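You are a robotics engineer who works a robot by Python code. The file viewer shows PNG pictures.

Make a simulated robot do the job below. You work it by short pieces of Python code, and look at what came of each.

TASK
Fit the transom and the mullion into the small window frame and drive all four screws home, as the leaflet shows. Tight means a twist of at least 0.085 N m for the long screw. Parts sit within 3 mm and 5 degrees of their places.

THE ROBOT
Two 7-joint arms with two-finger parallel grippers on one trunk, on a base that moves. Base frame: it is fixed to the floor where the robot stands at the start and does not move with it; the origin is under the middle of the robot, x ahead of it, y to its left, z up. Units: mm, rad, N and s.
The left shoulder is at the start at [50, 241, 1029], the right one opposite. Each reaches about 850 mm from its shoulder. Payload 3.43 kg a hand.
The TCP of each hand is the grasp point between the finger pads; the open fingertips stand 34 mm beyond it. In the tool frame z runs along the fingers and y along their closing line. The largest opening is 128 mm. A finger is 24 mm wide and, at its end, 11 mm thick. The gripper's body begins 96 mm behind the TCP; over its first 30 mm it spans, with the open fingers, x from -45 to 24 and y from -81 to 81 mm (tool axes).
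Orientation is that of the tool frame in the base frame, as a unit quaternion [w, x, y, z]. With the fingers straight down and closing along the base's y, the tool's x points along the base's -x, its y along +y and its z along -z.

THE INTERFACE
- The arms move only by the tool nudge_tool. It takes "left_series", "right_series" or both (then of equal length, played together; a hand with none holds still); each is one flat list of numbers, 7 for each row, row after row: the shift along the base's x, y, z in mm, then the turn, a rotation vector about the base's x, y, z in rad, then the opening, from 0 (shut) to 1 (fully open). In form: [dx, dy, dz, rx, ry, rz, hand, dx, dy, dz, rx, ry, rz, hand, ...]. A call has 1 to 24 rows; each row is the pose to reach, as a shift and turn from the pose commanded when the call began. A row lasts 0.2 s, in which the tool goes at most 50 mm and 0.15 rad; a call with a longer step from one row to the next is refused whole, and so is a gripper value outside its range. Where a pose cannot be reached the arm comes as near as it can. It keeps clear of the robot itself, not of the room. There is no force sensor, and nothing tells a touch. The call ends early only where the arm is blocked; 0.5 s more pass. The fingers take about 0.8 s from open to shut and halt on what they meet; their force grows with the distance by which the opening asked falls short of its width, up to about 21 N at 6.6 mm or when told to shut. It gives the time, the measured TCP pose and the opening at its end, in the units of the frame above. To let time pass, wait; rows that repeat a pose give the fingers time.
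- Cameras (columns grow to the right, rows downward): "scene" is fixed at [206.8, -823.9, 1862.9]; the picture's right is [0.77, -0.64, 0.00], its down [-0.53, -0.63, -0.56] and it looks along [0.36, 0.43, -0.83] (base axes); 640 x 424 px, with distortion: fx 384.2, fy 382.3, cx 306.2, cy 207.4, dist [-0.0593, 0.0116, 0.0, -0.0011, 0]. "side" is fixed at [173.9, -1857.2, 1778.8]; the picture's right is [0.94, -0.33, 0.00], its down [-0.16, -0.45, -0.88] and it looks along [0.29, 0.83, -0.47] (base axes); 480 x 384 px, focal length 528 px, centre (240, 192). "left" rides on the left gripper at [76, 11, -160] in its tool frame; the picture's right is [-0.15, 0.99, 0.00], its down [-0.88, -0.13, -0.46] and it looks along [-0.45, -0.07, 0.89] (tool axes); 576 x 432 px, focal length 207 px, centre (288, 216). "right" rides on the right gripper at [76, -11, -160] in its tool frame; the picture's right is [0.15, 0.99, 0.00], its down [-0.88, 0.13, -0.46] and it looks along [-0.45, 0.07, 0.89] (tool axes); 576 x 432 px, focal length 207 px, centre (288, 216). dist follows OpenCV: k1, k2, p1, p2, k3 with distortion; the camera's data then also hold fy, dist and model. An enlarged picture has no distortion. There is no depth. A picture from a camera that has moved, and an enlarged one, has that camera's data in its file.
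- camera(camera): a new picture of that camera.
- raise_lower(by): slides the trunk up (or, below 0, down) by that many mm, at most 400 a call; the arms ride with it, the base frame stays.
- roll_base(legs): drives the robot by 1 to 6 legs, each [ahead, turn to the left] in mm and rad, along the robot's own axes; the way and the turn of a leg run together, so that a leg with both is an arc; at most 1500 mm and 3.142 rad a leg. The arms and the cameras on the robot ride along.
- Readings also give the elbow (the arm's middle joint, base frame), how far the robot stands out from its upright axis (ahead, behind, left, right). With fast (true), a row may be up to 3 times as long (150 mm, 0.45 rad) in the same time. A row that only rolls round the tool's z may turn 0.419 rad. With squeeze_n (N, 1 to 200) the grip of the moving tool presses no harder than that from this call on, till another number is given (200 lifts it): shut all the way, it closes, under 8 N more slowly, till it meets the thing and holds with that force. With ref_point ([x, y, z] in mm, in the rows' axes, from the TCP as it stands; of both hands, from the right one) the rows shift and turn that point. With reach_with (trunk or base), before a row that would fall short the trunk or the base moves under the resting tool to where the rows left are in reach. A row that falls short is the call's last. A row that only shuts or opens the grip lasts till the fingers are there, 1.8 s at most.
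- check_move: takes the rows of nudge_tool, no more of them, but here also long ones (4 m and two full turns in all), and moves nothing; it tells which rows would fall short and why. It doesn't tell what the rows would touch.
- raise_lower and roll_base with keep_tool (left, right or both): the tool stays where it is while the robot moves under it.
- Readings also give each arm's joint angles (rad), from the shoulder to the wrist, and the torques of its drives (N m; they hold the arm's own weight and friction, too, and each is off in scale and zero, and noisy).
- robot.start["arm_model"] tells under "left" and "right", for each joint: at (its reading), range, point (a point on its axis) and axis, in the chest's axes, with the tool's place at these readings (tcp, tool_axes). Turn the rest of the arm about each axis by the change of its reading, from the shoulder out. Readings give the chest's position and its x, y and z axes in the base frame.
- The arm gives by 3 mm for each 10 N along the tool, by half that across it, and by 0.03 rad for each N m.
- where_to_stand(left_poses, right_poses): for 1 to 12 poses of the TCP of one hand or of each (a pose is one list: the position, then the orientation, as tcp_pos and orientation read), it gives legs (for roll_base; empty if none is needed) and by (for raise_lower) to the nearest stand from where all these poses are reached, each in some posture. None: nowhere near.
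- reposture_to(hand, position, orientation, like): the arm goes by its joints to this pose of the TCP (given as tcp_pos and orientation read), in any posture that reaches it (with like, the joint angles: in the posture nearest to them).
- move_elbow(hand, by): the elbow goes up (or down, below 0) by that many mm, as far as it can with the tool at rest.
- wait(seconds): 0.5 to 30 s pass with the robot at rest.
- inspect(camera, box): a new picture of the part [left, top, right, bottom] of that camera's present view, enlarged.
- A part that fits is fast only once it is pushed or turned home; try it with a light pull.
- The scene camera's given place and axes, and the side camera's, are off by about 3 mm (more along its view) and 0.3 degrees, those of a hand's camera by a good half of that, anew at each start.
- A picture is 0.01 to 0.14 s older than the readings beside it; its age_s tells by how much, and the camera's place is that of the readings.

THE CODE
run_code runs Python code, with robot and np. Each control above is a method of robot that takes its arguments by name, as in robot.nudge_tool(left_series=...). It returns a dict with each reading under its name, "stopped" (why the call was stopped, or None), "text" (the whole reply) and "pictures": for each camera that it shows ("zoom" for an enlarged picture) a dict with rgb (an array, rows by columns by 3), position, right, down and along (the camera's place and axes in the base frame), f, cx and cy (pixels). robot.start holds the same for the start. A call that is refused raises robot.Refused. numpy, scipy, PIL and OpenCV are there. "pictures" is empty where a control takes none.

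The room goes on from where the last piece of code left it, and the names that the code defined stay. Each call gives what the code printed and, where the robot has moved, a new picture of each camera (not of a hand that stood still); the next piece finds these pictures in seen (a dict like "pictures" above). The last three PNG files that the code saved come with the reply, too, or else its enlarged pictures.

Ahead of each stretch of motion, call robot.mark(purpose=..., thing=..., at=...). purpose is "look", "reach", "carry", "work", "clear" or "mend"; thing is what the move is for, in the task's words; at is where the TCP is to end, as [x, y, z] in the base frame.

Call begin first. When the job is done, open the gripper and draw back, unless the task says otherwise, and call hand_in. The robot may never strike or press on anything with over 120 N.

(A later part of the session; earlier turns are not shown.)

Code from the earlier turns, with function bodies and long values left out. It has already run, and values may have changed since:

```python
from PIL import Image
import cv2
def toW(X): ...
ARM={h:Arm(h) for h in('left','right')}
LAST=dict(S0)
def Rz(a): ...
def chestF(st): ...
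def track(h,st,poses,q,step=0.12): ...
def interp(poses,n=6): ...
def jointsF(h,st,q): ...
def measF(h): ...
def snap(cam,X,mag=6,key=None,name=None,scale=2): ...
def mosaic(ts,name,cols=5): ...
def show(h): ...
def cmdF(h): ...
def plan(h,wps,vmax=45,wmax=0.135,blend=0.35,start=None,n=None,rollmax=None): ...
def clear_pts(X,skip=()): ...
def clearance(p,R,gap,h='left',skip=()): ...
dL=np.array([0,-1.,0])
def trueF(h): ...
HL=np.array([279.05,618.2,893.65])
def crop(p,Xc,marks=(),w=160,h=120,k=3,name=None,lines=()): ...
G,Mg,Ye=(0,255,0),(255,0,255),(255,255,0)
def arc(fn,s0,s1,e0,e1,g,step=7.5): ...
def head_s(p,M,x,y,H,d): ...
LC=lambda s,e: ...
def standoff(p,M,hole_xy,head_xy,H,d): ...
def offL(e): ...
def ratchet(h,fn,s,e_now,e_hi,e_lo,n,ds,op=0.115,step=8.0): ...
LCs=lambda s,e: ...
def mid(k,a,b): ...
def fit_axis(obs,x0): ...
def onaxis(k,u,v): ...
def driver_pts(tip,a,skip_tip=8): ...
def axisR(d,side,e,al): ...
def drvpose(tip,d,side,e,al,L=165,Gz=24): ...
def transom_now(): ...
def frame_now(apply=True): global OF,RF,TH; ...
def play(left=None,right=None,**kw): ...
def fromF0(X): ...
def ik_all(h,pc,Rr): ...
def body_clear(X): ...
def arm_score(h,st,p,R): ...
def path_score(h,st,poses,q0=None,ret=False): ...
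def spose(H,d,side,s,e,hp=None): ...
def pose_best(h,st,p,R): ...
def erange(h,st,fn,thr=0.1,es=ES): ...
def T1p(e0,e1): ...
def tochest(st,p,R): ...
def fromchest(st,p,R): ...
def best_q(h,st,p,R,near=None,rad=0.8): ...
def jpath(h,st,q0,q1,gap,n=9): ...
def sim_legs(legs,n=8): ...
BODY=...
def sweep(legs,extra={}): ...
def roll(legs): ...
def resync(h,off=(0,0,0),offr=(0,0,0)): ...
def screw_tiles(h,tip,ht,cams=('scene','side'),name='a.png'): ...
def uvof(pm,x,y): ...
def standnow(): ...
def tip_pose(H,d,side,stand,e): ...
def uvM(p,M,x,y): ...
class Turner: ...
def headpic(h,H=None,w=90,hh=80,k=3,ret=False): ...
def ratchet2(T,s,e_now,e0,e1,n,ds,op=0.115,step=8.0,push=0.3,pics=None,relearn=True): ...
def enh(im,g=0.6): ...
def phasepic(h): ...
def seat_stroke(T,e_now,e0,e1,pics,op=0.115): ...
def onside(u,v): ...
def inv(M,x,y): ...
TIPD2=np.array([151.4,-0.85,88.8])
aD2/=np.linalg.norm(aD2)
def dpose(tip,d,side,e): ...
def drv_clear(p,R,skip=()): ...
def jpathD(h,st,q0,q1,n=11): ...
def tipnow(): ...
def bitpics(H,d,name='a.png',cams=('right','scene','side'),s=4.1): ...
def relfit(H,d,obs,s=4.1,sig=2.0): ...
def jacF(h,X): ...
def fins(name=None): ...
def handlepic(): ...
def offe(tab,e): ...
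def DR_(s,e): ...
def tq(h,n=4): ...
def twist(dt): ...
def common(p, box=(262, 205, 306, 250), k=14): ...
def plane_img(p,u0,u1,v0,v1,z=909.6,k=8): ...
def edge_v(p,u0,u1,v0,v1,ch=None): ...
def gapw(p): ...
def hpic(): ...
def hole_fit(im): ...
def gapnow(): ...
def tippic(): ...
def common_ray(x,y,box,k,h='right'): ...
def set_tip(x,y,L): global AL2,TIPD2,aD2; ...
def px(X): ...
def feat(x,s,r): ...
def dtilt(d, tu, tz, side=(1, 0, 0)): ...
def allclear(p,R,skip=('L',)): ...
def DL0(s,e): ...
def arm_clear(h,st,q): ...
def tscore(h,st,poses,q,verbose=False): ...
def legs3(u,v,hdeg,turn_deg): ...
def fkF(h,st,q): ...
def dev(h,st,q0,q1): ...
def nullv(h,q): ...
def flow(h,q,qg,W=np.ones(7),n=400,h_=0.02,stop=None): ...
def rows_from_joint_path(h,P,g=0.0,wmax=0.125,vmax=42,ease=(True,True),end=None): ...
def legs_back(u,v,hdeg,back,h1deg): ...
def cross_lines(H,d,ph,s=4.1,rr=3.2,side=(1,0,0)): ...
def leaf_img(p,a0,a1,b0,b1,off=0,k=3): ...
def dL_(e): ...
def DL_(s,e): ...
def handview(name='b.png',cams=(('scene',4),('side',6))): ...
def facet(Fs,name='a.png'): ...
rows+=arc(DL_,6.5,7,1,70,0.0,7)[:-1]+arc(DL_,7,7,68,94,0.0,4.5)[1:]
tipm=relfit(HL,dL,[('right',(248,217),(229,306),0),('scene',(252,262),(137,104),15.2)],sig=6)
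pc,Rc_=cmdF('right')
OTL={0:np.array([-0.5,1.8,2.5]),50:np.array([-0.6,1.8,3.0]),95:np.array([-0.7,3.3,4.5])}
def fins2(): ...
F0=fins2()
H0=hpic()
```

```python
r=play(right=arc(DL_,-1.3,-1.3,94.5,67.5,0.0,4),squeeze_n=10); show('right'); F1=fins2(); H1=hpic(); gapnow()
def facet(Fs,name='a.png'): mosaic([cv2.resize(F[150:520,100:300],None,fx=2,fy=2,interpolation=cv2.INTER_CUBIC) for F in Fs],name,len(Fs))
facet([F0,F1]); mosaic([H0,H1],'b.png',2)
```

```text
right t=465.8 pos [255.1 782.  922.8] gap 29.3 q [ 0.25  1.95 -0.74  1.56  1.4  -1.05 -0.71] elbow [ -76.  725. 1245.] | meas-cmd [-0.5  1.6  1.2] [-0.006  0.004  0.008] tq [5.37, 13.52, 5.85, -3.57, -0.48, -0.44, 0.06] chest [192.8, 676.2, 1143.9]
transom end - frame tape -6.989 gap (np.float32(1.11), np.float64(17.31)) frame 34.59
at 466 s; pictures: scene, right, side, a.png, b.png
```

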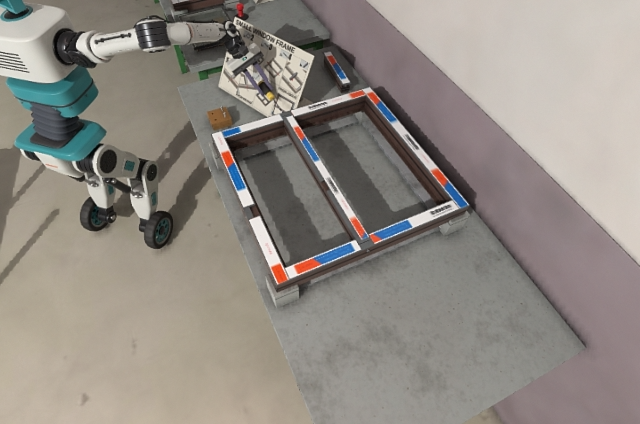

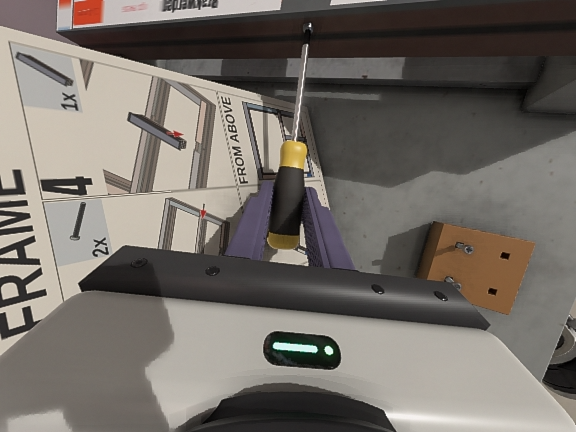

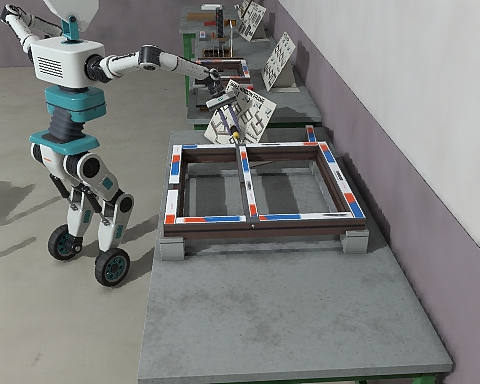

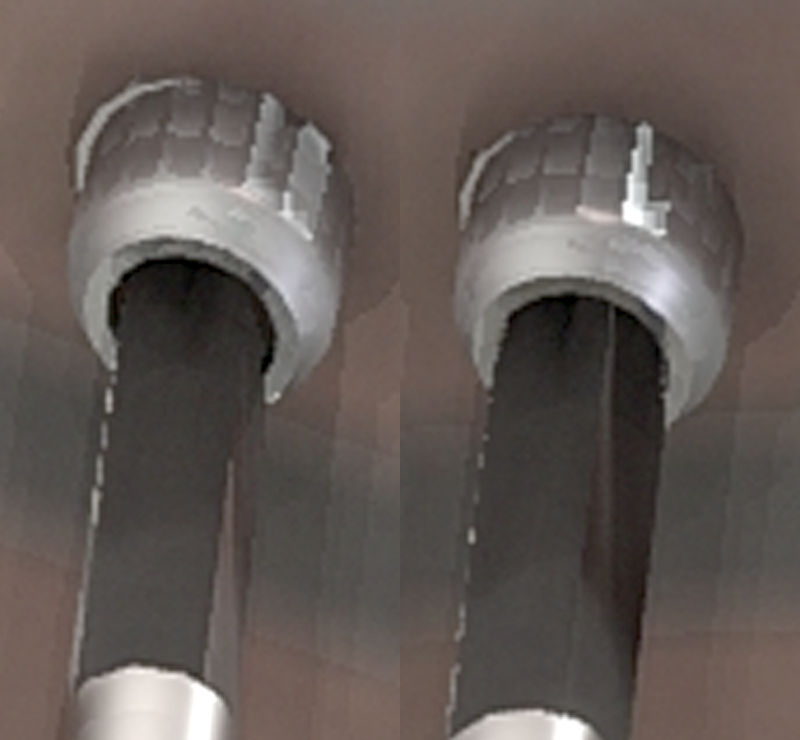

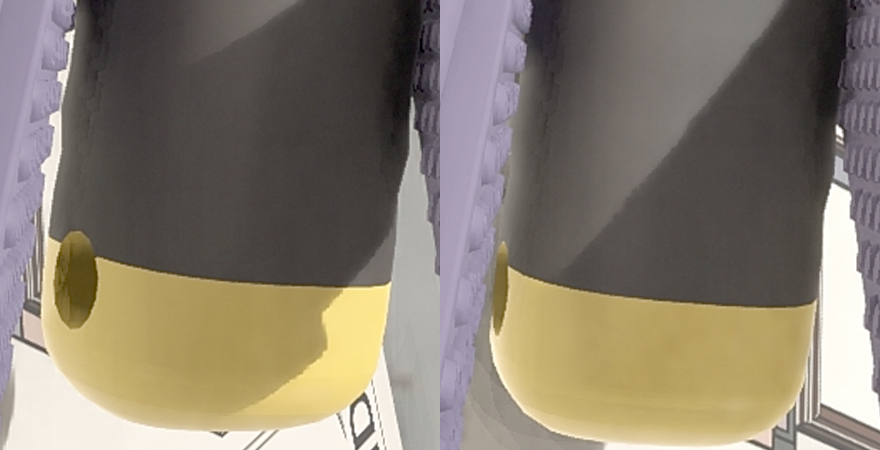

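```python
r=play(right=[(*DL_(-2.6,67.5),0.0)]+arc(DL_,-2.6,-2.8,67.5,46.5,0.0,4),squeeze_n=13); show('right'); F2=fins2(); H2=hpic(); gapnow()
facet([F1,F2]); mosaic([H1,H2],'b.png',2)
```

```text
right t=467.7 pos [250.  781.4 917.8] gap 29.2 q [ 0.32  2.04 -1.    1.86  0.82 -0.85  0.02] elbow [ -91.  717. 1270.] | meas-cmd [-0.1  2.   0.4] [-0.005  0.003  0.005] tq [3.87, 13.24, 4.25, -3.88, -0.37, -0.83, 0.09] chest [193.4, 674.4, 1145.5]
transom end - frame tape -6.942 gap (np.float32(1.14), np.float64(17.33)) frame 34.59
at 468 s; pictures: scene, right, side, a.png, b.png
```

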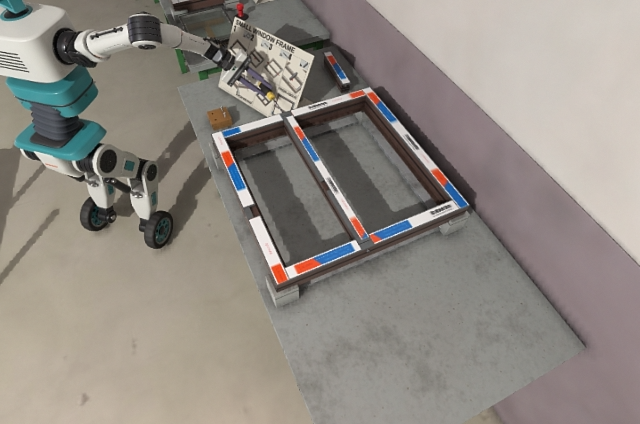

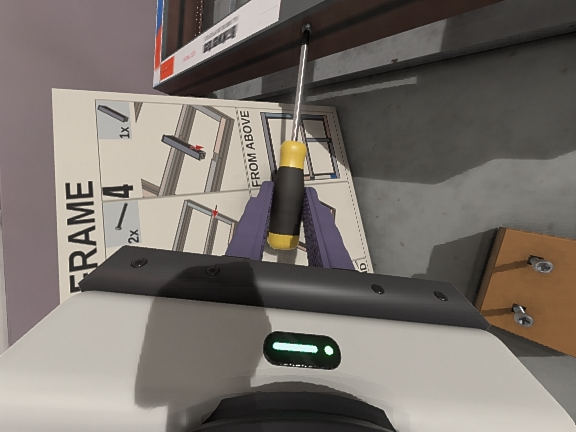

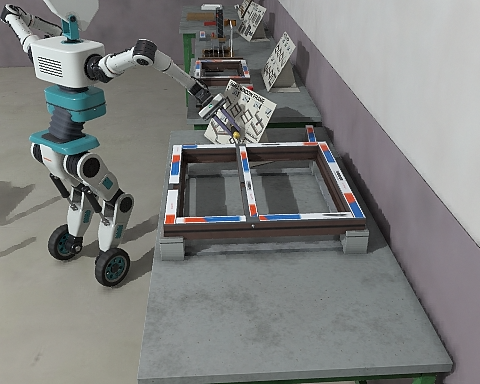

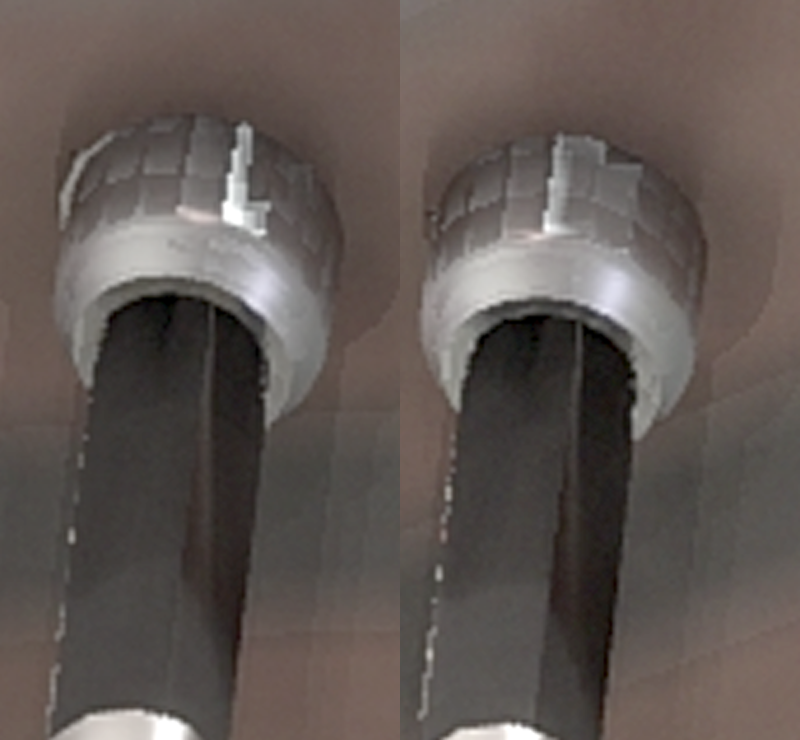

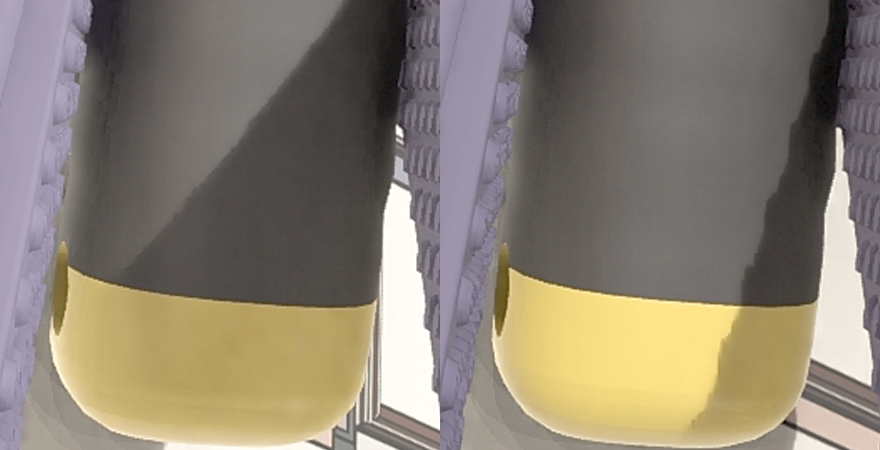

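```python
def step(fn,s0,s1,e0,e1,sq,Fp,Hp,st=4):
    r=play(right=arc(fn,s0,s1,e0,e1,0.0,st),squeeze_n=sq); show('right'); F=fins2(); H=hpic(); gapnow(); facet([Fp,F]); mosaic([Hp,H],'b.png',2); return F,H
F3,H3=step(DL_,-2.6,-2.6,46.5,24,7,F2,H2)
```

```text
right t=469.4 pos [246.  780.9 912. ] gap 29.1 q [ 0.42  1.93 -1.25  1.98  0.13 -1.11  0.68] elbow [ -82.  707. 1229.] | meas-cmd [0.3 1.2 1.4] [-0.004 -0.004 -0.001] tq [3.71, 11.71, 4.69, -1.95, -0.65, -1.06, 0.02] chest [193.3, 674.3, 1145.4]
transom end - frame tape -6.934 gap (np.float32(1.15), np.float64(17.35)) frame 34.59
at 469 s; pictures: scene, right, side, a.png, b.png
```

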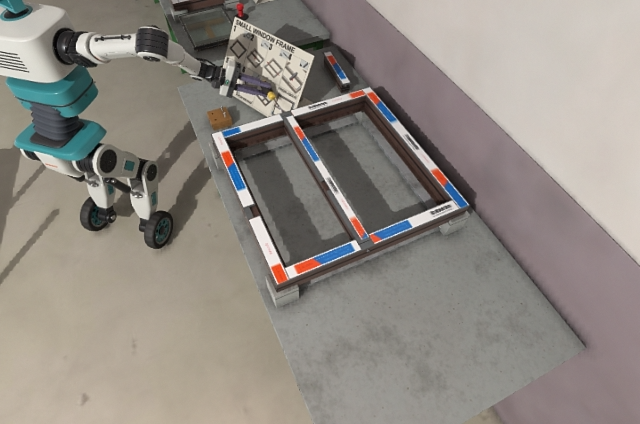

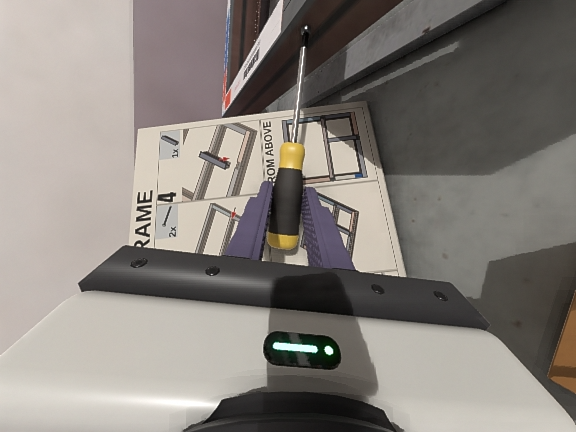

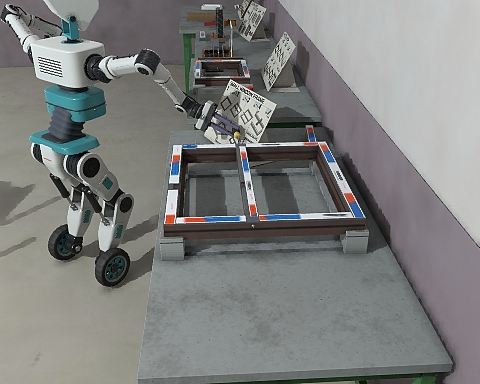

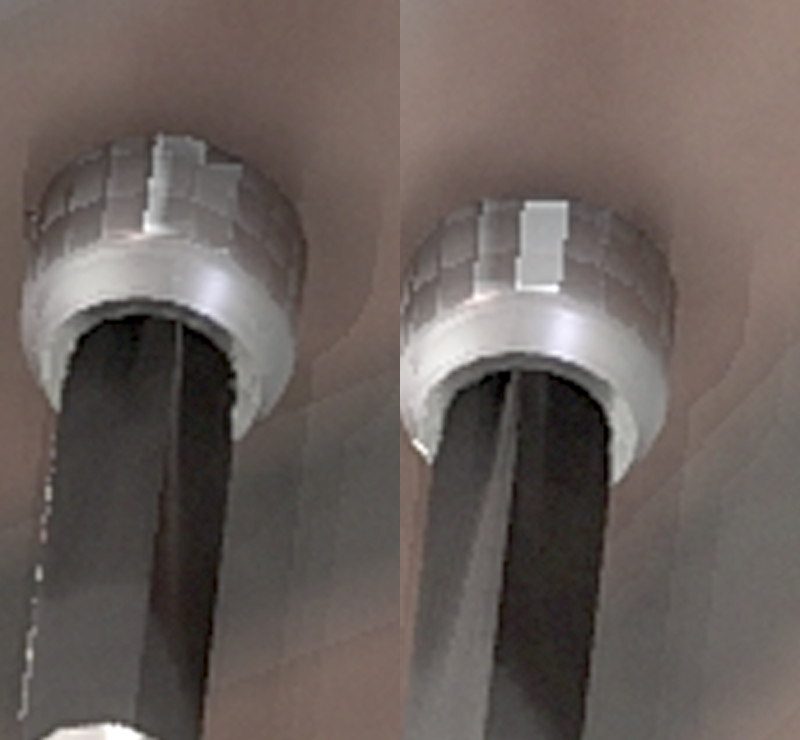

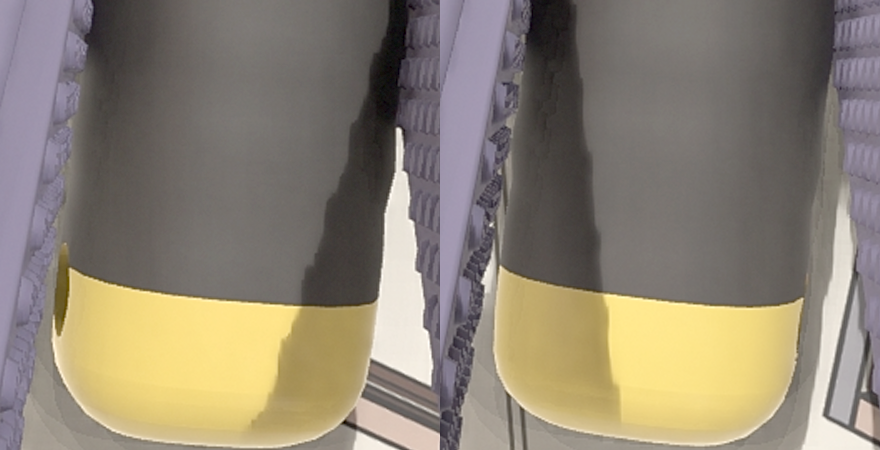

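```python
F4,H4=step(DL_,-3.4,-3.6,24,3,12,F3,H3); print(allclear(*measF('right')))
```

```text
right t=471.1 pos [246.4 782.  908.8] gap 29.1 q [ 0.4   1.74 -1.37  1.89 -0.2  -1.46  1.03] elbow [ -63.  713. 1177.] | meas-cmd [-0.3  2.8  0.9] [-0.003  0.001  0.001] tq [2.91, 12.7, 3.53, -2.51, -0.21, -1.82, 0.09] chest [193.3, 674.7, 1145.5]
transom end - frame tape -6.898 gap (np.float32(1.17), np.float64(17.37)) frame 34.59
(12.8, 'leaf')
at 471 s; pictures: scene, right, side, a.png, b.png
```

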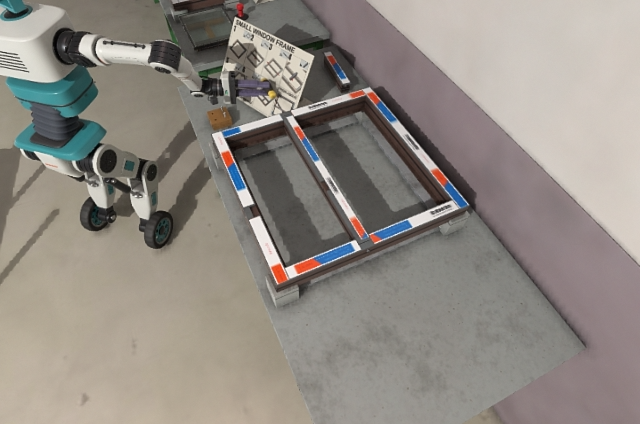

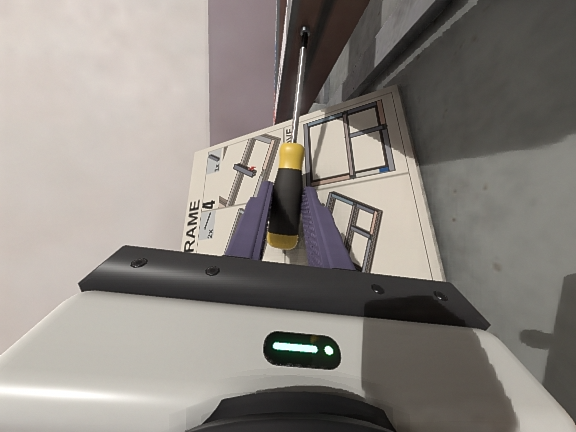

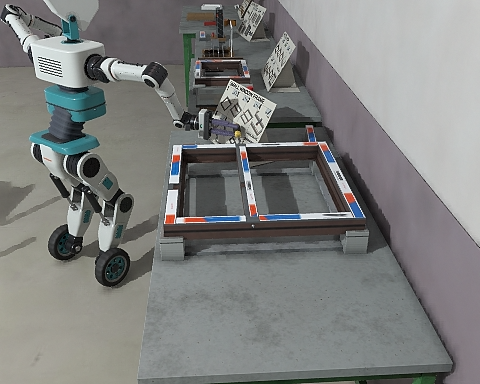

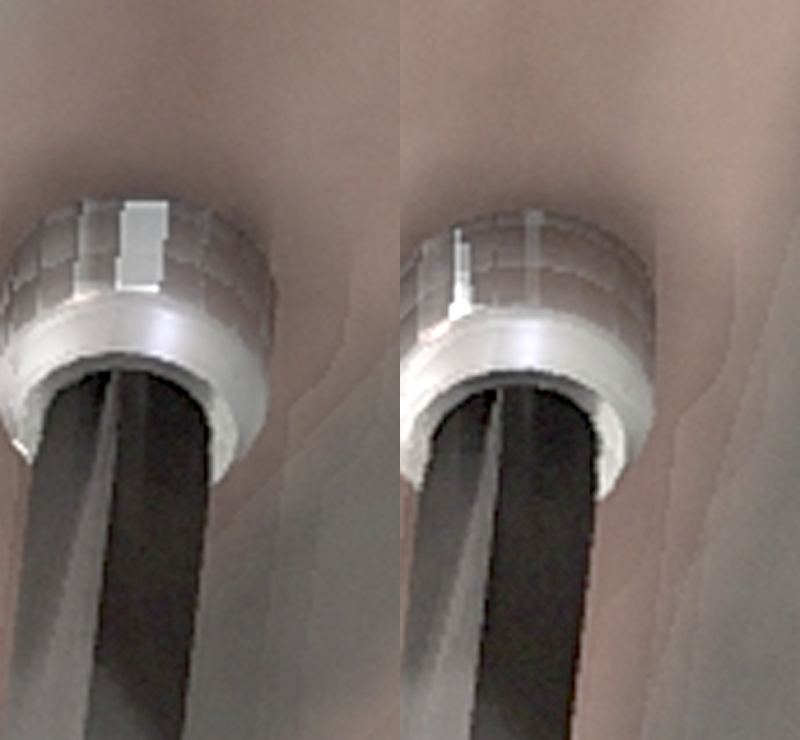

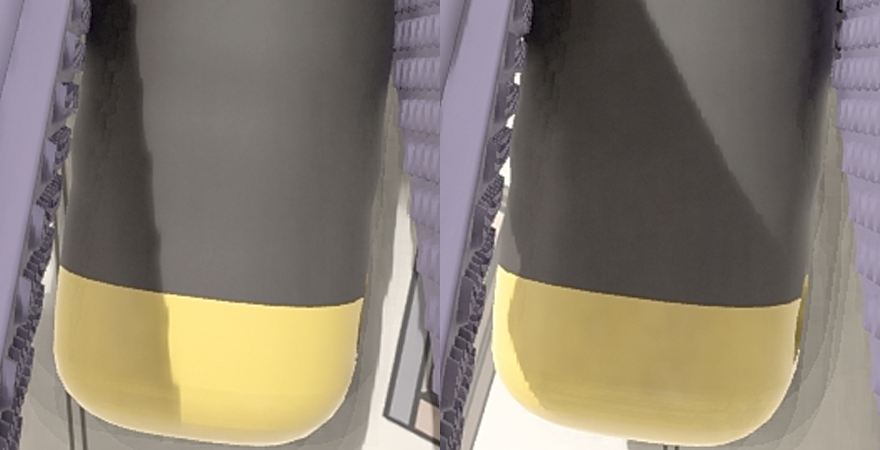

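```python
MC=np.array([630.5,878.6,834.8]); MD=np.array([0.099,0.995,0]); MD/=np.linalg.norm(MD)
def tiltR(az,beta):
    a=np.array([np.cos(np.radians(az)),np.sin(np.radians(az)),0]); b=np.radians(beta); z=a*np.sin(b)-np.array([0,0,1.])*np.cos(b); x=a*np.cos(b)+np.array([0,0,1.])*np.sin(b); return np.stack([x,np.cross(z,x),z],1)
AZ0=np.degrees(np.arctan2(MD[1],MD[0]))
def pick_pose(gx,skew,beta,dz=10): return MC+MD*gx-[0,0,dz],tiltR(AZ0-skew,beta)
def place_pose(gx,beta,dz=10,up=0): return np.array([144.5-gx,248.3,909.5-dz+up]),tiltR(180,beta)
print(jointsF('left',(-250,520,-90,1146),np.zeros(7)).round(0))
res=[]
for z in (1060,1146):
  for v0 in (440,500,560,620):
    for hd in (-84,-90):
      for skew in (12,18,24):
        for beta in (45,55,65):
            s2=(-250,v0,hd,z); P1=pick_pose(-40,skew,beta); m=pose_best('left',s2,*P1)
            if m>0: res.append((round(m,2),round(pose_best('left',s2,*place_pose(-40,beta)),2),s2,skew,beta,min(clearance(*P1,90,'left',('mullion',)))))
res.sort(key=lambda r:-r[0]+0.01*r[3])
for r_ in res[:30]: print(r_)
```

```text
[[ -73.  470. 1146.]
 [  -9.  470. 1146.]
 [  -9.  470. 1053.]
 [  -9.  450.  836.]
 [  -9.  470.  740.]
 [  -9.  470.  536.]
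 [  -9.  470.  481.]]
(0.32, 0.52, (-250, 620, -84, 1060), 12, 45, (12.3, 'table'))
(0.38, 0.52, (-250, 620, -84, 1060), 18, 45, (12.3, 'table'))
(0.38, 0.57, (-250, 620, -90, 1060), 18, 45, (12.3, 'table'))
(0.35, 0.58, (-250, 560, -84, 1060), 18, 45, (12.3, 'table'))
(0.36, 0.58, (-250, 560, -84, 1060), 24, 45, (12.3, 'table'))
(0.23, 0.57, (-250, 620, -90, 1060), 12, 45, (12.3, 'table'))
(0.28, 0.56, (-250, 620, -84, 1146), 18, 45, (12.3, 'table'))
(0.32, 0.57, (-250, 620, -90, 1060), 24, 45, (12.3, 'table'))
(0.31, 0.52, (-250, 620, -84, 1060), 24, 45, (12.3, 'table'))
(0.18, 0.58, (-250, 560, -84, 1060), 12, 45, (12.3, 'table'))
(0.23, 0.57, (-250, 560, -90, 1060), 18, 45, (12.3, 'table'))
(0.28, 0.57, (-250, 560, -90, 1060), 24, 45, (12.3, 'table'))
(0.21, 0.58, (-250, 620, -90, 1146), 18, 45, (12.3, 'table'))
(0.12, 0.51, (-250, 560, -84, 1060), 12, 55, (15.5, 'table'))
(0.12, 0.51, (-250, 560, -90, 1060), 12, 55, (15.5, 'table'))
(0.12, 0.4, (-250, 620, -84, 1060), 12, 55, (15.5, 'table'))
(0.12, 0.47, (-250, 620, -90, 1060), 12, 55, (15.5, 'table'))
(0.12, 0.47, (-250, 620, -84, 1146), 12, 55, (15.5, 'table'))
(0.24, 0.56, (-250, 620, -84, 1146), 24, 45, (12.3, 'table'))
(0.17, 0.52, (-250, 500, -84, 1060), 18, 55, (15.5, 'table'))
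(0.23, 0.52, (-250, 500, -84, 1060), 24, 55, (15.5, 'table'))
(0.23, 0.5, (-250, 500, -90, 1060), 24, 55, (15.5, 'table'))
(0.17, 0.51, (-250, 560, -84, 1060), 18, 55, (15.5, 'table'))
(0.23, 0.51, (-250, 560, -84, 1060), 24, 55, (15.5, 'table'))
(0.17, 0.51, (-250, 560, -90, 1060), 18, 55, (15.5, 'table'))
(0.23, 0.51, (-250, 560, -90, 1060), 24, 55, (15.5, 'table'))
(0.17, 0.4, (-250, 620, -84, 1060), 18, 55, (15.5, 'table'))
(0.23, 0.4, (-250, 620, -84, 1060), 24, 55, (15.5, 'table'))
(0.17, 0.47, (-250, 620, -90, 1060), 18, 55, (15.5, 'table'))
(0.23, 0.47, (-250, 620, -90, 1060), 24, 55, (15.5, 'table'))
at 471 s; pictures: none, as the robot has not moved
```

```python
res=[]
for z in (1090,1146):
  for v0 in (600,640,680,720):
    for hd in (-78,-84,-90):
      for skew in (10,15,20):
        for beta in (30,38,45,50):
            s2=(-250,v0,hd,z); P1=pick_pose(-40,skew,beta); m=pose_best('left',s2,*P1)
            if m>0: res.append((round(m,2),round(pose_best('left',s2,*place_pose(-40,beta)),2),s2,skew,beta))
res.sort(key=lambda r:-r[0]+0.012*r[3])
for z in (1090,1146):
    for r_ in [r for r in res if r[2][3]==z][:12]: print(r_)
for hd in (-78,-84,-90): print(hd,(BODY@Rz(np.radians(hd))[:2,:2].T)[:,0].max())
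```

```text
(0.37, 0.47, (-250, 600, -78, 1090), 15, 45)
(0.3, 0.44, (-250, 640, -78, 1090), 10, 50)
(0.36, 0.45, (-250, 640, -84, 1090), 15, 45)
(0.3, 0.38, (-250, 680, -78, 1090), 10, 50)
(0.29, 0.42, (-250, 680, -78, 1090), 10, 45)
(0.29, 0.41, (-250, 680, -84, 1090), 10, 50)
(0.34, 0.46, (-250, 600, -78, 1090), 15, 50)
(0.34, 0.49, (-250, 600, -84, 1090), 15, 50)
(0.28, 0.46, (-250, 640, -78, 1090), 10, 45)
(0.34, 0.46, (-250, 640, -78, 1090), 15, 45)
(0.34, 0.44, (-250, 640, -78, 1090), 15, 50)
(0.34, 0.44, (-250, 640, -84, 1090), 15, 50)
(0.31, 0.48, (-250, 640, -78, 1146), 15, 50)
(0.36, 0.51, (-250, 600, -78, 1146), 20, 50)
(0.3, 0.46, (-250, 680, -84, 1146), 15, 50)
(0.29, 0.42, (-250, 680, -78, 1146), 15, 50)
(0.28, 0.51, (-250, 640, -84, 1146), 15, 50)
(0.27, 0.51, (-250, 600, -78, 1146), 15, 50)
(0.33, 0.52, (-250, 600, -84, 1146), 20, 50)
(0.27, 0.53, (-250, 640, -78, 1146), 15, 45)
(0.33, 0.51, (-250, 640, -84, 1146), 20, 50)
(0.26, 0.35, (-250, 720, -84, 1146), 15, 50)
(0.26, 0.42, (-250, 720, -90, 1146), 15, 50)
(0.25, 0.56, (-250, 600, -78, 1146), 15, 45)
-78 203.21348359215764
-84 200.2034773928725
-90 195.0
at 471 s; pictures: none, as the robot has not moved
```

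```python
SM=(-262,640,-84,1146); SK,BE,GX=18,50,-40
Pp,Rp=pick_pose(GX,SK,BE); print(pose_best('left',SM,Pp,Rp), best_q('left',SM,Pp,Rp,near=LAST['left_joint angles'],rad=1.5))
st=standnow()
# right hand: out of the recess, then up and back
rowsR=[(*DL_(-3.4,4),0.0)]+plan('right',[(*DL_(5,6),0.0)],vmax=6,start=(*DL_(-3.4,4),0.0))[:-1]
rowsR+=plan('right',[(*dpose([255,634,915],dtilt(dL,8,6),[1,0,0],20),0.0),(*dpose([160,680,1030],dL,[1,0,0],50),0.0)],start=rowsR[-1],vmax=40,blend=0.45)
tr=track('right',st,[(r[0],r[1]) for r in rowsR],np.array(LAST['right_joint angles']))
for r,(q,e) in zip(rowsR,tr): print((r[0]+r[1]@TIPD2).round(0),q.round(2),round(e,4),allclear(r[0],r[1]))
# left hand: carry pose, given at the mullion stand
pL,RL=np.array([300,560,1130.]),tiltR(AZ0-SK,BE); pLn,RLn=fromchest(st,*tochest(SM,pL,RL)); resync('left')
rowsL=plan('left',[(pLn,RLn,0.75)],n=len(rowsR))
trL=track('left',st,[(r[0],r[1]) for r in rowsL],np.array(LAST['left_joint angles'])); print(trL[-1],tochest(SM,pL,RL)[0])
ch=interp([(pL,RL),(Pp-Rp[:,2]*60+[0,0,70],Rp),(Pp,Rp)],8); tr2=track('left',SM,ch,trL[-1][0])
for (p,R),(q,e) in zip(ch,tr2): print(p.round(0),q.round(2),round(e,4),clearance(p,R,96,'left',('mullion',)),arm_clear('left',SM,q))
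```

```text
0.2349699855504543 (array([0.694, 1.146, 2.311, 0.544, 0.998, 0.826, 1.191]), np.float64(-4.971826691834584))
[280. 613. 890.] [ 0.4   1.75 -1.37  1.9  -0.19 -1.44  1.03] 0.0 (13.5, 'leaf')
[280. 617. 891.] [ 0.4   1.75 -1.36  1.92 -0.18 -1.44  1.  ] 0.0 (12.8, 'leaf')
[277. 619. 894.] [ 0.41  1.79 -1.36  1.96 -0.16 -1.41  0.98] 0.0 (18.0, 'leaf')
[267. 626. 904.] [ 0.42  1.9  -1.34  2.07 -0.09 -1.31  0.91] 0.0 (29.0, 'T')
[251. 635. 920.] [ 0.43  2.03 -1.28  2.18  0.06 -1.2   0.78] 0.0 (39.9, 'T')
[230. 646. 943.] [ 0.44  2.14 -1.14  2.25  0.33 -1.14  0.58] 0.0 (65.1, 'T')
[207. 657. 971.] [ 0.41  2.23 -0.96  2.28  0.65 -1.14  0.37] 0.0 (91.0, 'leaf')
[184. 668. 999.] [ 0.37  2.3  -0.78  2.27  0.98 -1.17  0.16] 0.0 (110.9, 'leaf')
[ 166.  677. 1022.] [ 0.34  2.34 -0.65  2.23  1.21 -1.22  0.01] 0.0 (127.1, 'leaf')
[ 160.  680. 1030.] [ 0.33  2.35 -0.6   2.22  1.28 -1.25 -0.04] 0.0 (132.6, 'leaf')
(array([ 0.252,  2.442, -0.425,  2.029,  1.917, -1.977, -0.527]), np.float64(3.147569289301856e-05)) [138.307 550.559 -16.   ]
[ 300.  560. 1130.] [ 0.25  2.44 -0.43  2.03  1.92 -1.98 -0.53] 0.0 ((172.3, 'leaf'), (213.0, 'leaf')) (173, 'body')
[ 339.  590. 1105.] [ 0.35  2.4  -0.61  2.02  1.77 -1.91 -0.6 ] 0.0 ((123.7, 'leaf'), (164.1, 'leaf')) (180, 'body')
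[ 377.  619. 1081.] [ 0.41  2.38 -0.79  1.97  1.64 -1.82 -0.69] 0.0 ((81.4, 'leaf'), (119.0, 'leaf')) (184, 'body')
[ 416.  649. 1056.] [ 0.45  2.35 -0.96  1.9   1.55 -1.71 -0.76] 0.0 ((41.6, 'leaf'), (76.5, 'leaf')) (189, 'body')
[ 454.  678. 1032.] [ 0.47  2.3  -1.1   1.79  1.47 -1.59 -0.83] 0.0 ((-1.8, 'leaf'), (22.5, 'leaf')) (188, 'leaf')
[ 493.  708. 1007.] [ 0.49  2.24 -1.22  1.65  1.42 -1.48 -0.91] 0.0 ((19.8, 'leaf'), (-0.4, 'leaf')) (148, 'leaf')
[531. 738. 983.] [ 0.51  2.16 -1.33  1.48  1.4  -1.37 -0.99] 0.0 ((58.3, 'leafback'), (11.9, 'leaf')) (109, 'leaf')
[570. 767. 958.] [ 0.54  2.06 -1.44  1.27  1.41 -1.26 -1.09] 0.0 ((62.4, 'leafback'), (30.5, 'leaf')) (74, 'leaf')
[608. 797. 933.] [ 0.58  1.92 -1.56  0.99  1.47 -1.16 -1.23] 0.0 ((69.3, 'wall'), (61.1, 'leaf')) (46, 'leaf')
[610. 802. 920.] [ 0.59  1.89 -1.61  0.96  1.49 -1.12 -1.23] 0.0 ((67.0, 'wall'), (68.1, 'leaf')) (37, 'leaf')
[613. 807. 906.] [ 0.6   1.86 -1.67  0.92  1.52 -1.09 -1.23] 0.0 ((64.7, 'wall'), (71.3, 'leafback')) (29, 'leaf')
[615. 812. 893.] [ 0.61  1.82 -1.72  0.88  1.55 -1.05 -1.23] 0.0 ((62.4, 'wall'), (67.7, 'leafback')) (22, 'leaf')
[617. 818. 879.] [ 0.62  1.78 -1.79  0.83  1.59 -1.01 -1.24] 0.0001 ((60.1, 'wall'), (63.3, 'leafback')) (16, 'leaf')
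[620. 823. 866.] [ 0.63  1.74 -1.86  0.77  1.66 -0.97 -1.26] 0.0 ((54.5, 'table'), (56.6, 'leafback')) (12, 'leaf')
[622. 828. 852.] [ 0.63  1.69 -1.95  0.71  1.75 -0.93 -1.28] 0.0 ((40.9, 'table'), (53.2, 'leafback')) (4, 'leaf')
[624. 834. 838.] [ 0.61  1.62 -2.05  0.64  1.88 -0.88 -1.32] 0.0 ((27.3, 'table'), (51.5, 'L')) (-2, 'leaf')
[627. 839. 825.] [ 0.55  1.55 -2.15  0.54  2.08 -0.84 -1.38] 0.0 ((13.8, 'table'), (40.7, 'table')) (-5, 'leaf')
at 471 s; pictures: none, as the robot has not moved
```

```python
def arm_clear(h,st,q):
    P=jointsF(h,st,q); c,Rc=chestF(st); t,R=ARM[h].fk(q)[:2]; W=Rc@(t-236*R[:,2])+c; E=P[3]; S=P[1]
    X=np.array([E*(1-f)+W*f for f in np.linspace(0.15,1,10)]); d=clear_pts(X,('mullion',)); d2=clear_pts(np.array([E*(1-f)+S*f for f in(0,.2,.4,.6)]),('mullion',))
    Xb=np.array([E*(1-f)+W*f for f in(0,.25,.5,.75)]+[E*0.6+S*0.4])
    return min((round(d[0]-48),d[1]),(round(d2[0]-62),d2[1]),(round(float(body_clear((Xb-c)@Rc).min())-42),'body'))
res=[]
for z in (1080,1146):
  for v0 in (520,560,600,640):
    for hd in (-80,-87):
      for skew in (18,24,30):
        for beta in (42,50,56):
            s2=(-260,v0,hd,z); P1=pick_pose(-45,skew,beta); o=arm_score('left',s2,*P1)
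            if o is None: continue
            Q,m,E=o; b=[(arm_clear('left',s2,q)[0],q) for q,mm in zip(Q.reshape(-1,7)[::2],m.ravel()[::2]) if mm>0.15 and q[5]<0 and q[2]<0]
            if b:
                c,q=max(b,key=lambda x:x[0]); res.append((c,s2,skew,beta,q.round(2),min(clearance(*P1,96,'left',('mullion',)))))
res.sort(key=lambda r:-min(r[0],60)+1.0*r[2]-60*min(r[4][3],0.75))
for z in (1080,1146):
    for r_ in [r for r in res if r[1][3]==z][:10]: print(r_)
```

```text
(31, (-260, 560, -80, 1080), 18, 50, array([-0.88,  1.75, -1.2 ,  0.68,  2.7 , -0.67, -1.67]), (13.8, 'table'))
(26, (-260, 600, -80, 1080), 18, 50, array([-1.  ,  1.84, -1.08,  0.76,  2.67, -0.69, -1.6 ]), (13.8, 'table'))
(29, (-260, 600, -87, 1080), 18, 50, array([-0.29,  1.69, -1.79,  0.67,  2.7 , -0.69, -1.66]), (13.8, 'table'))
(24, (-260, 640, -87, 1080), 18, 50, array([-0.7 ,  1.75, -1.38,  0.74,  2.68, -0.71, -1.59]), (13.8, 'table'))
(30, (-260, 520, -80, 1080), 18, 50, array([-0.  ,  1.66, -1.91,  0.56,  2.53, -0.7 , -1.7 ]), (13.8, 'table'))
(24, (-260, 560, -80, 1080), 24, 50, array([-0.72,  1.81, -1.36,  0.84,  2.66, -0.5 , -1.7 ]), (13.8, 'table'))
(22, (-260, 600, -87, 1080), 24, 50, array([-0.29,  1.75, -1.8 ,  0.83,  2.66, -0.52, -1.69]), (13.8, 'table'))
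(22, (-260, 520, -80, 1080), 24, 50, array([-0.05,  1.73, -1.87,  0.74,  2.47, -0.53, -1.71]), (13.8, 'table'))
(15, (-260, 640, -80, 1080), 18, 50, array([-0.9 ,  1.88, -0.99,  0.8 ,  2.44, -0.76, -1.45]), (13.8, 'table'))
(26, (-260, 520, -80, 1080), 30, 56, array([-0.89,  1.78, -1.36,  0.92,  2.61, -0.25, -1.61]), (15.8, 'table'))
(11, (-260, 640, -87, 1146), 24, 56, array([-0.12,  1.61, -1.62,  0.76,  1.9 , -0.68, -1.14]), (15.8, 'table'))
(16, (-260, 520, -80, 1146), 30, 56, array([ 0.03,  1.59, -1.93,  0.75,  1.92, -0.4 , -1.19]), (15.8, 'table'))
(22, (-260, 520, -80, 1146), 24, 50, array([ 0.27,  1.51, -2.34,  0.54,  2.67, -0.53, -1.73]), (13.8, 'table'))
(22, (-260, 600, -87, 1146), 18, 50, array([-0.23,  1.47, -1.84,  0.44,  2.67, -0.73, -1.61]), (13.8, 'table'))
(23, (-260, 520, -87, 1146), 30, 56, array([-0.86,  1.44, -1.36,  0.62,  2.59, -0.31, -1.59]), (15.8, 'table'))
(18, (-260, 520, -80, 1146), 24, 56, array([-0.95,  1.51, -0.79,  0.6 ,  1.94, -0.58, -1.31]), (15.8, 'table'))
(18, (-260, 560, -87, 1146), 24, 56, array([-0.69,  1.48, -1.37,  0.6 ,  2.37, -0.51, -1.42]), (15.8, 'table'))
(19, (-260, 560, -80, 1146), 18, 50, array([ 0.19,  1.51, -1.93,  0.46,  2.26, -0.76, -1.52]), (13.8, 'table'))
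(12, (-260, 560, -80, 1146), 30, 56, array([-0.97,  1.67, -0.93,  0.85,  1.86, -0.43, -1.08]), (15.8, 'table'))
(10, (-260, 640, -87, 1146), 18, 50, array([-0.6 ,  1.54, -1.13,  0.54,  2.23, -0.8 , -1.42]), (13.8, 'table'))
at 471 s; pictures: none, as the robot has not moved
```

```python
res=[]; GX,DZ=-68,8
for z in (1060,1100,1146):
  for v0 in (540,580,620,660):
    for hd in (-80,-87):
      for skew in (16,20,24):
        for beta in (46,50):
            s2=(-260,v0,hd,z); P1=pick_pose(GX,skew,beta,DZ); o=arm_score('left',s2,*P1)
            if o is None: continue
            Q,m,E=o; b=[(arm_clear('left',s2,q),q) for q,mm in zip(Q.reshape(-1,7)[::2],m.ravel()[::2]) if mm>0.15 and q[5]<0 and q[2]<0 and q[4]<2.45]
            if b:
                c,q=max(b,key=lambda x:x[0][0]); res.append((c,s2,skew,beta,q.round(2),min(clearance(*P1,96,'left',('mullion',)))))
res.sort(key=lambda r:-min(r[0][0],60)+1.0*r[2]-60*min(r[4][3],0.75))
for z in (1060,1100,1146):
    for r_ in [r for r in res if r[1][3]==z][:6]: print(r_)
```

```text
((45, 'L'), (-260, 540, -87, 1060), 24, 46, array([-0.91,  1.68, -1.7 ,  0.74, -2.59, -0.6 , -2.35]), (14.5, 'table'))
((42, 'L'), (-260, 540, -87, 1060), 20, 46, array([-0.93,  1.64, -1.68,  0.64, -2.69, -0.69, -2.2 ]), (14.5, 'table'))
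((37, 'leaf'), (-260, 540, -80, 1060), 16, 46, array([-0.12,  1.77, -1.63,  0.64,  2.42, -0.81, -1.67]), (14.5, 'table'))
((32, 'leaf'), (-260, 580, -80, 1060), 16, 46, array([-0.39,  1.82, -1.35,  0.72,  2.39, -0.83, -1.58]), (14.5, 'table'))
((32, 'leaf'), (-260, 540, -80, 1060), 20, 46, array([-0.08,  1.82, -1.66,  0.75,  2.39, -0.71, -1.68]), (14.5, 'table'))
((35, 'leaf'), (-260, 580, -87, 1060), 16, 46, array([ 0.41,  1.78, -2.16,  0.63,  2.42, -0.83, -1.66]), (14.5, 'table'))
((37, 'leaf'), (-260, 540, -80, 1100), 16, 46, array([-0.17,  1.66, -1.57,  0.56,  2.4 , -0.8 , -1.64]), (14.5, 'table'))
((31, 'leaf'), (-260, 580, -80, 1100), 16, 46, array([-0.61,  1.73, -1.13,  0.65,  2.37, -0.82, -1.54]), (14.5, 'table'))
((32, 'leaf'), (-260, 540, -80, 1100), 20, 46, array([-0.1 ,  1.72, -1.65,  0.68,  2.36, -0.7 , -1.63]), (14.5, 'table'))
((25, 'L'), (-260, 620, -80, 1100), 16, 50, array([-0.9 ,  1.8 , -0.83,  0.73,  2.24, -0.85, -1.37]), (15.8, 'table'))
((27, 'L'), (-260, 580, -80, 1100), 20, 50, array([-0.55,  1.78, -1.19,  0.8 ,  2.18, -0.71, -1.39]), (15.8, 'table'))
((27, 'leaf'), (-260, 620, -80, 1100), 20, 50, array([-0.75,  1.84, -0.98,  0.84,  2.18, -0.75, -1.34]), (15.8, 'table'))
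((30, 'L'), (-260, 620, -87, 1146), 24, 50, array([-0.66,  1.65, -1.24,  0.77,  2.31, -0.59, -1.39]), (15.8, 'table'))
((30, 'L'), (-260, 540, -80, 1146), 24, 50, array([-0.29,  1.63, -1.45,  0.71,  2.11, -0.59, -1.41]), (15.8, 'table'))
((27, 'leaf'), (-260, 580, -80, 1146), 24, 50, array([-0.82,  1.7 , -0.92,  0.79,  2.08, -0.62, -1.32]), (15.8, 'table'))
((27, 'leaf'), (-260, 580, -80, 1146), 20, 50, array([-0.74,  1.63, -0.83,  0.68,  1.97, -0.77, -1.33]), (15.8, 'table'))
((27, 'L'), (-260, 620, -87, 1146), 20, 50, array([ 0.24,  1.6 , -1.98,  0.66,  2.18, -0.73, -1.37]), (15.8, 'table'))
((24, 'leaf'), (-260, 660, -87, 1146), 20, 50, array([-0.94,  1.65, -0.8 ,  0.7 ,  2.18, -0.78, -1.31]), (15.8, 'table'))
at 471 s; pictures: none, as the robot has not moved
```

```python
SM=(-260,590,-83,1146); SK,BE,GX,DZ=21,49,-68,8
Pp,Rp=pick_pose(GX,SK,BE,DZ); Pq,Rq=place_pose(GX,BE,DZ)
MULP=np.array([[x,y,z] for x in np.linspace(-124,124,14) for y in(-20,20) for z in(0,-27,-55)],float)   # mullion frame: x to the long tab, origin top centre
Rm0=Rz(np.radians(AZ0-SK)); MUL=((MULP-[GX,0,-DZ])@Rm0.T)@Rp      # in the tool frame
pL,RL=np.array([300,500,1120.]),tiltR(AZ0-SK+10,BE-5); pLn,RLn=fromchest(st,*tochest(SM,pL,RL))
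rowsL=plan('left',[(pLn,RLn,0.75)],n=len(rowsR))
trL=track('left',st,[(r[0],r[1]) for r in rowsL],np.array(LAST['left_joint angles'])); print(trL[-1],tochest(SM,pL,RL)[0])
A=plan('left',[([570,600,1030],Rp,0.75),(Pp-Rp[:,2]*40+[0,0,45],Rp,0.75),(Pp,Rp,0.75)],start=(pL,RL,0.75))
B=plan('left',[(Pp+[-5,-10,70],Rp,0),([590,690,1010],Rp,0),([470,450,1030],tiltR(95,BE),0),(Pq+[0,0,100],Rq,0),(Pq,Rq,0)],start=(Pp,Rp,0))
tr2=track('left',SM,[(r[0],r[1]) for r in A+B],trL[-1][0])
for i,((p,R,g),(q,e)) in enumerate(zip(A+B,tr2)): print(p.round(0),q.round(2),round(e,4),min(clearance(p,R,96 if g else 40,'left',('mullion',))),arm_clear('left',SM,q),clear_pts(MUL@R.T+p,('mullion',)) if not g else '')
```

```text
(array([ 0.234,  2.384, -0.393,  1.936,  1.991, -1.977, -0.447]), np.float64(9.092986178054407e-05)) [157.576 544.858 -26.   ]
[ 308.  503. 1117.] [ 0.24  2.38 -0.42  1.93  1.96 -1.97 -0.47] 0.0 (174.5, 'T') (182, 'body') 
[ 333.  512. 1109.] [ 0.26  2.35 -0.48  1.89  1.89 -1.95 -0.54] 0.0 (166.4, 'T') (185, 'body') 
[ 371.  526. 1096.] [ 0.29  2.31 -0.58  1.83  1.77 -1.9  -0.64] 0.0 (154.8, 'L') (190, 'body') 
[ 411.  541. 1083.] [ 0.3   2.28 -0.67  1.75  1.67 -1.83 -0.75] 0.0001 (130.9, 'leaf') (196, 'body') 
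[ 452.  556. 1069.] [ 0.29  2.23 -0.75  1.65  1.59 -1.76 -0.85] 0.0001 (100.6, 'leaf') (201, 'body') 
[ 492.  571. 1056.] [ 0.28  2.18 -0.81  1.52  1.53 -1.68 -0.95] 0.0 (84.6, 'leaf') (207, 'body') 
[ 529.  588. 1041.] [ 0.27  2.12 -0.86  1.4   1.47 -1.61 -1.04] 0.0 (85.9, 'leaf') (212, 'body') 
[ 557.  611. 1023.] [ 0.28  2.08 -0.94  1.31  1.44 -1.52 -1.1 ] 0.0001 (81.8, 'B') (209, 'leaf') 
[ 576.  640. 1002.] [ 0.32  2.05 -1.06  1.25  1.44 -1.42 -1.14] 0.0001 (61.4, 'B') (182, 'leaf') 
[586. 674. 977.] [ 0.36  2.03 -1.21  1.21  1.45 -1.3  -1.15] 0.0001 (57.8, 'B') (152, 'leaf') 
[594. 710. 951.] [ 0.4   2.   -1.36  1.17  1.47 -1.18 -1.16] 0.0001 (62.5, 'B') (118, 'leaf') 
[602. 746. 925.] [ 0.44  1.96 -1.52  1.1   1.52 -1.06 -1.19] 0.0 (55.0, 'L') (84, 'leaf') 
[610. 780. 897.] [ 0.48  1.89 -1.68  1.    1.59 -0.94 -1.22] 0.0 (55.7, 'L') (52, 'leaf') 
[617. 798. 860.] [ 0.52  1.78 -1.86  0.86  1.71 -0.84 -1.26] 0.0 (46.4, 'B') (31, 'leaf') 
[622. 808. 835.] [ 0.54  1.68 -2.01  0.74  1.87 -0.77 -1.32] 0.0 (23.8, 'table') (24, 'leaf') 
[624. 811. 827.] [ 0.53  1.63 -2.08  0.69  1.96 -0.75 -1.35] 0.0 (15.4, 'table') (23, 'leaf') 
[623. 809. 840.] [ 0.55  1.69 -2.01  0.74  1.86 -0.78 -1.33] 0.0 (28.9, 'table') (23, 'leaf') (13.2, 'table')
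[620. 803. 879.] [ 0.58  1.82 -1.86  0.86  1.68 -0.87 -1.3 ] 0.0 (59.8, 'L') (32, 'leaf') (20.9, 'wall')
[614. 782. 916.] [ 0.55  1.92 -1.68  0.99  1.56 -0.99 -1.27] 0.0 (68.4, 'leaf') (57, 'leaf') (26.9, 'wall')
[606. 751. 947.] [ 0.51  1.99 -1.51  1.09  1.49 -1.11 -1.24] 0.0 (63.0, 'leaf') (90, 'leaf') (35.0, 'wall')
[598. 720. 979.] [ 0.47  2.04 -1.36  1.16  1.46 -1.22 -1.23] 0.0 (69.8, 'leaf') (124, 'leaf') (43.4, 'wall')
[ 586.  686. 1001.] [ 0.42  2.06 -1.21  1.19  1.44 -1.36 -1.2 ] 0.0001 (84.9, 'leaf') (157, 'leaf') (45.5, 'L')
[ 569.  649. 1013.] [ 0.35  2.03 -1.04  1.19  1.43 -1.51 -1.13] 0.0 (80.7, 'B') (182, 'leaf') (56.1, 'L')
[ 550.  609. 1017.] [ 0.26  1.96 -0.83  1.16  1.41 -1.69 -1.04] 0.0 (75.4, 'L') (197, 'wall') (59.7, 'L')
[ 529.  569. 1020.] [ 0.11  1.87 -0.54  1.1   1.35 -1.88 -0.97] 0.0 (78.7, 'L') (200, 'leaf') (63.1, 'L')
[ 509.  529. 1023.] [-0.26  1.86 -0.15  1.01  1.41 -1.98 -0.88] 0.0 (87.2, 'L') (204, 'wall') (66.4, 'L')
[ 489.  492. 1026.] [-0.59  1.98  0.01  0.9   1.65 -1.98 -0.79] 0.0 (109.2, 'L') (207, 'wall') (40.8, 'leaf')
[ 467.  460. 1027.] [-0.79  2.1  -0.01  0.78  1.92 -1.98 -0.74] 0.0001 (129.7, 'L') (209, 'body') (51.0, 'leaf')
[ 445.  434. 1027.] [-0.95  2.24 -0.19  0.66  2.29 -1.98 -0.73] 0.0 (140.9, 'T') (196, 'body') (69.5, 'L')
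[ 422.  413. 1025.] [-1.1   2.4  -0.6   0.6   2.83 -1.98 -0.76] 0.0066 (121.4, 'T') (181, 'body') (67.7, 'L')
at 471 s; pictures: none, as the robot has not moved
```

```python
def bywrist(W,az,beta): R=tiltR(az,beta); return np.array(W,float)+236*R[:,2],R
qpick=tr2[len(A)-1][0]
def evalB(wps,verbose=False):
    B=plan('left',[(*w,0) for w in wps],start=(Pp,Rp,0)); tr=track('left',SM,[(r[0],r[1]) for r in B],qpick); rg=ARM['left'].rg
    if len(tr)<len(B) or tr[-1][1]>3e-3: return -9,0,B
    if verbose:
        for (p,R,g),(q,e) in zip(B,tr): print(p.round(0),q.round(2),min(clearance(p,R,40,'left',('mullion',))),arm_clear('left',SM,q),clear_pts(MUL@R.T+p,('mullion',)))
    return round(min(np.minimum(q-rg[:,0],rg[:,1]-q).min() for q,e in tr),2),min(clear_pts(MUL@R.T+p,('mullion',)) for p,R,g in B[3:-4]),B
for W1 in ([400,330,1150],[350,330,1150],[330,300,1150],[380,280,1150],[300,330,1150]):
    for W0 in ([500,520,1155],[480,480,1155]):
        wps=[(Pp+[-8,-12,75],Rp),bywrist(W0,AZ0-SK,BE),bywrist(W1,75,BE),(Pq+[0,0,85],Rq),(Pq,Rq)]
        print(W0,W1,evalB(wps)[:2])
p=snap('scene',toW([735,950,780]),6); ln=[(np.array([[u,700,780],[u,1150,780]]),c) for u,c in ((740,G),)]+[(np.array([[745,700,z],[745,1150,z]]),Mg) for z in (835,)]
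crop(p,[700,950,800],w=500,h=380,k=1.1,lines=ln,name='a.png');
```

```text
[500, 520, 1155] [400, 330, 1150] (-9, 0)
[480, 480, 1155] [400, 330, 1150] (-9, 0)
[500, 520, 1155] [350, 330, 1150] (np.float64(0.03), (5.9, 'leaf'))
[480, 480, 1155] [350, 330, 1150] (np.float64(0.03), (8.3, 'leaf'))
[500, 520, 1155] [330, 300, 1150] (np.float64(0.03), (17.8, 'leaf'))
[480, 480, 1155] [330, 300, 1150] (np.float64(0.03), (18.9, 'L'))
[500, 520, 1155] [380, 280, 1150] (-9, 0)
[480, 480, 1155] [380, 280, 1150] (-9, 0)
[500, 520, 1155] [300, 330, 1150] (np.float64(0.03), (-1.1, 'leaf'))
[480, 480, 1155] [300, 330, 1150] (np.float64(0.03), (1.9, 'leaf'))
at 471 s; pictures: a.png
```

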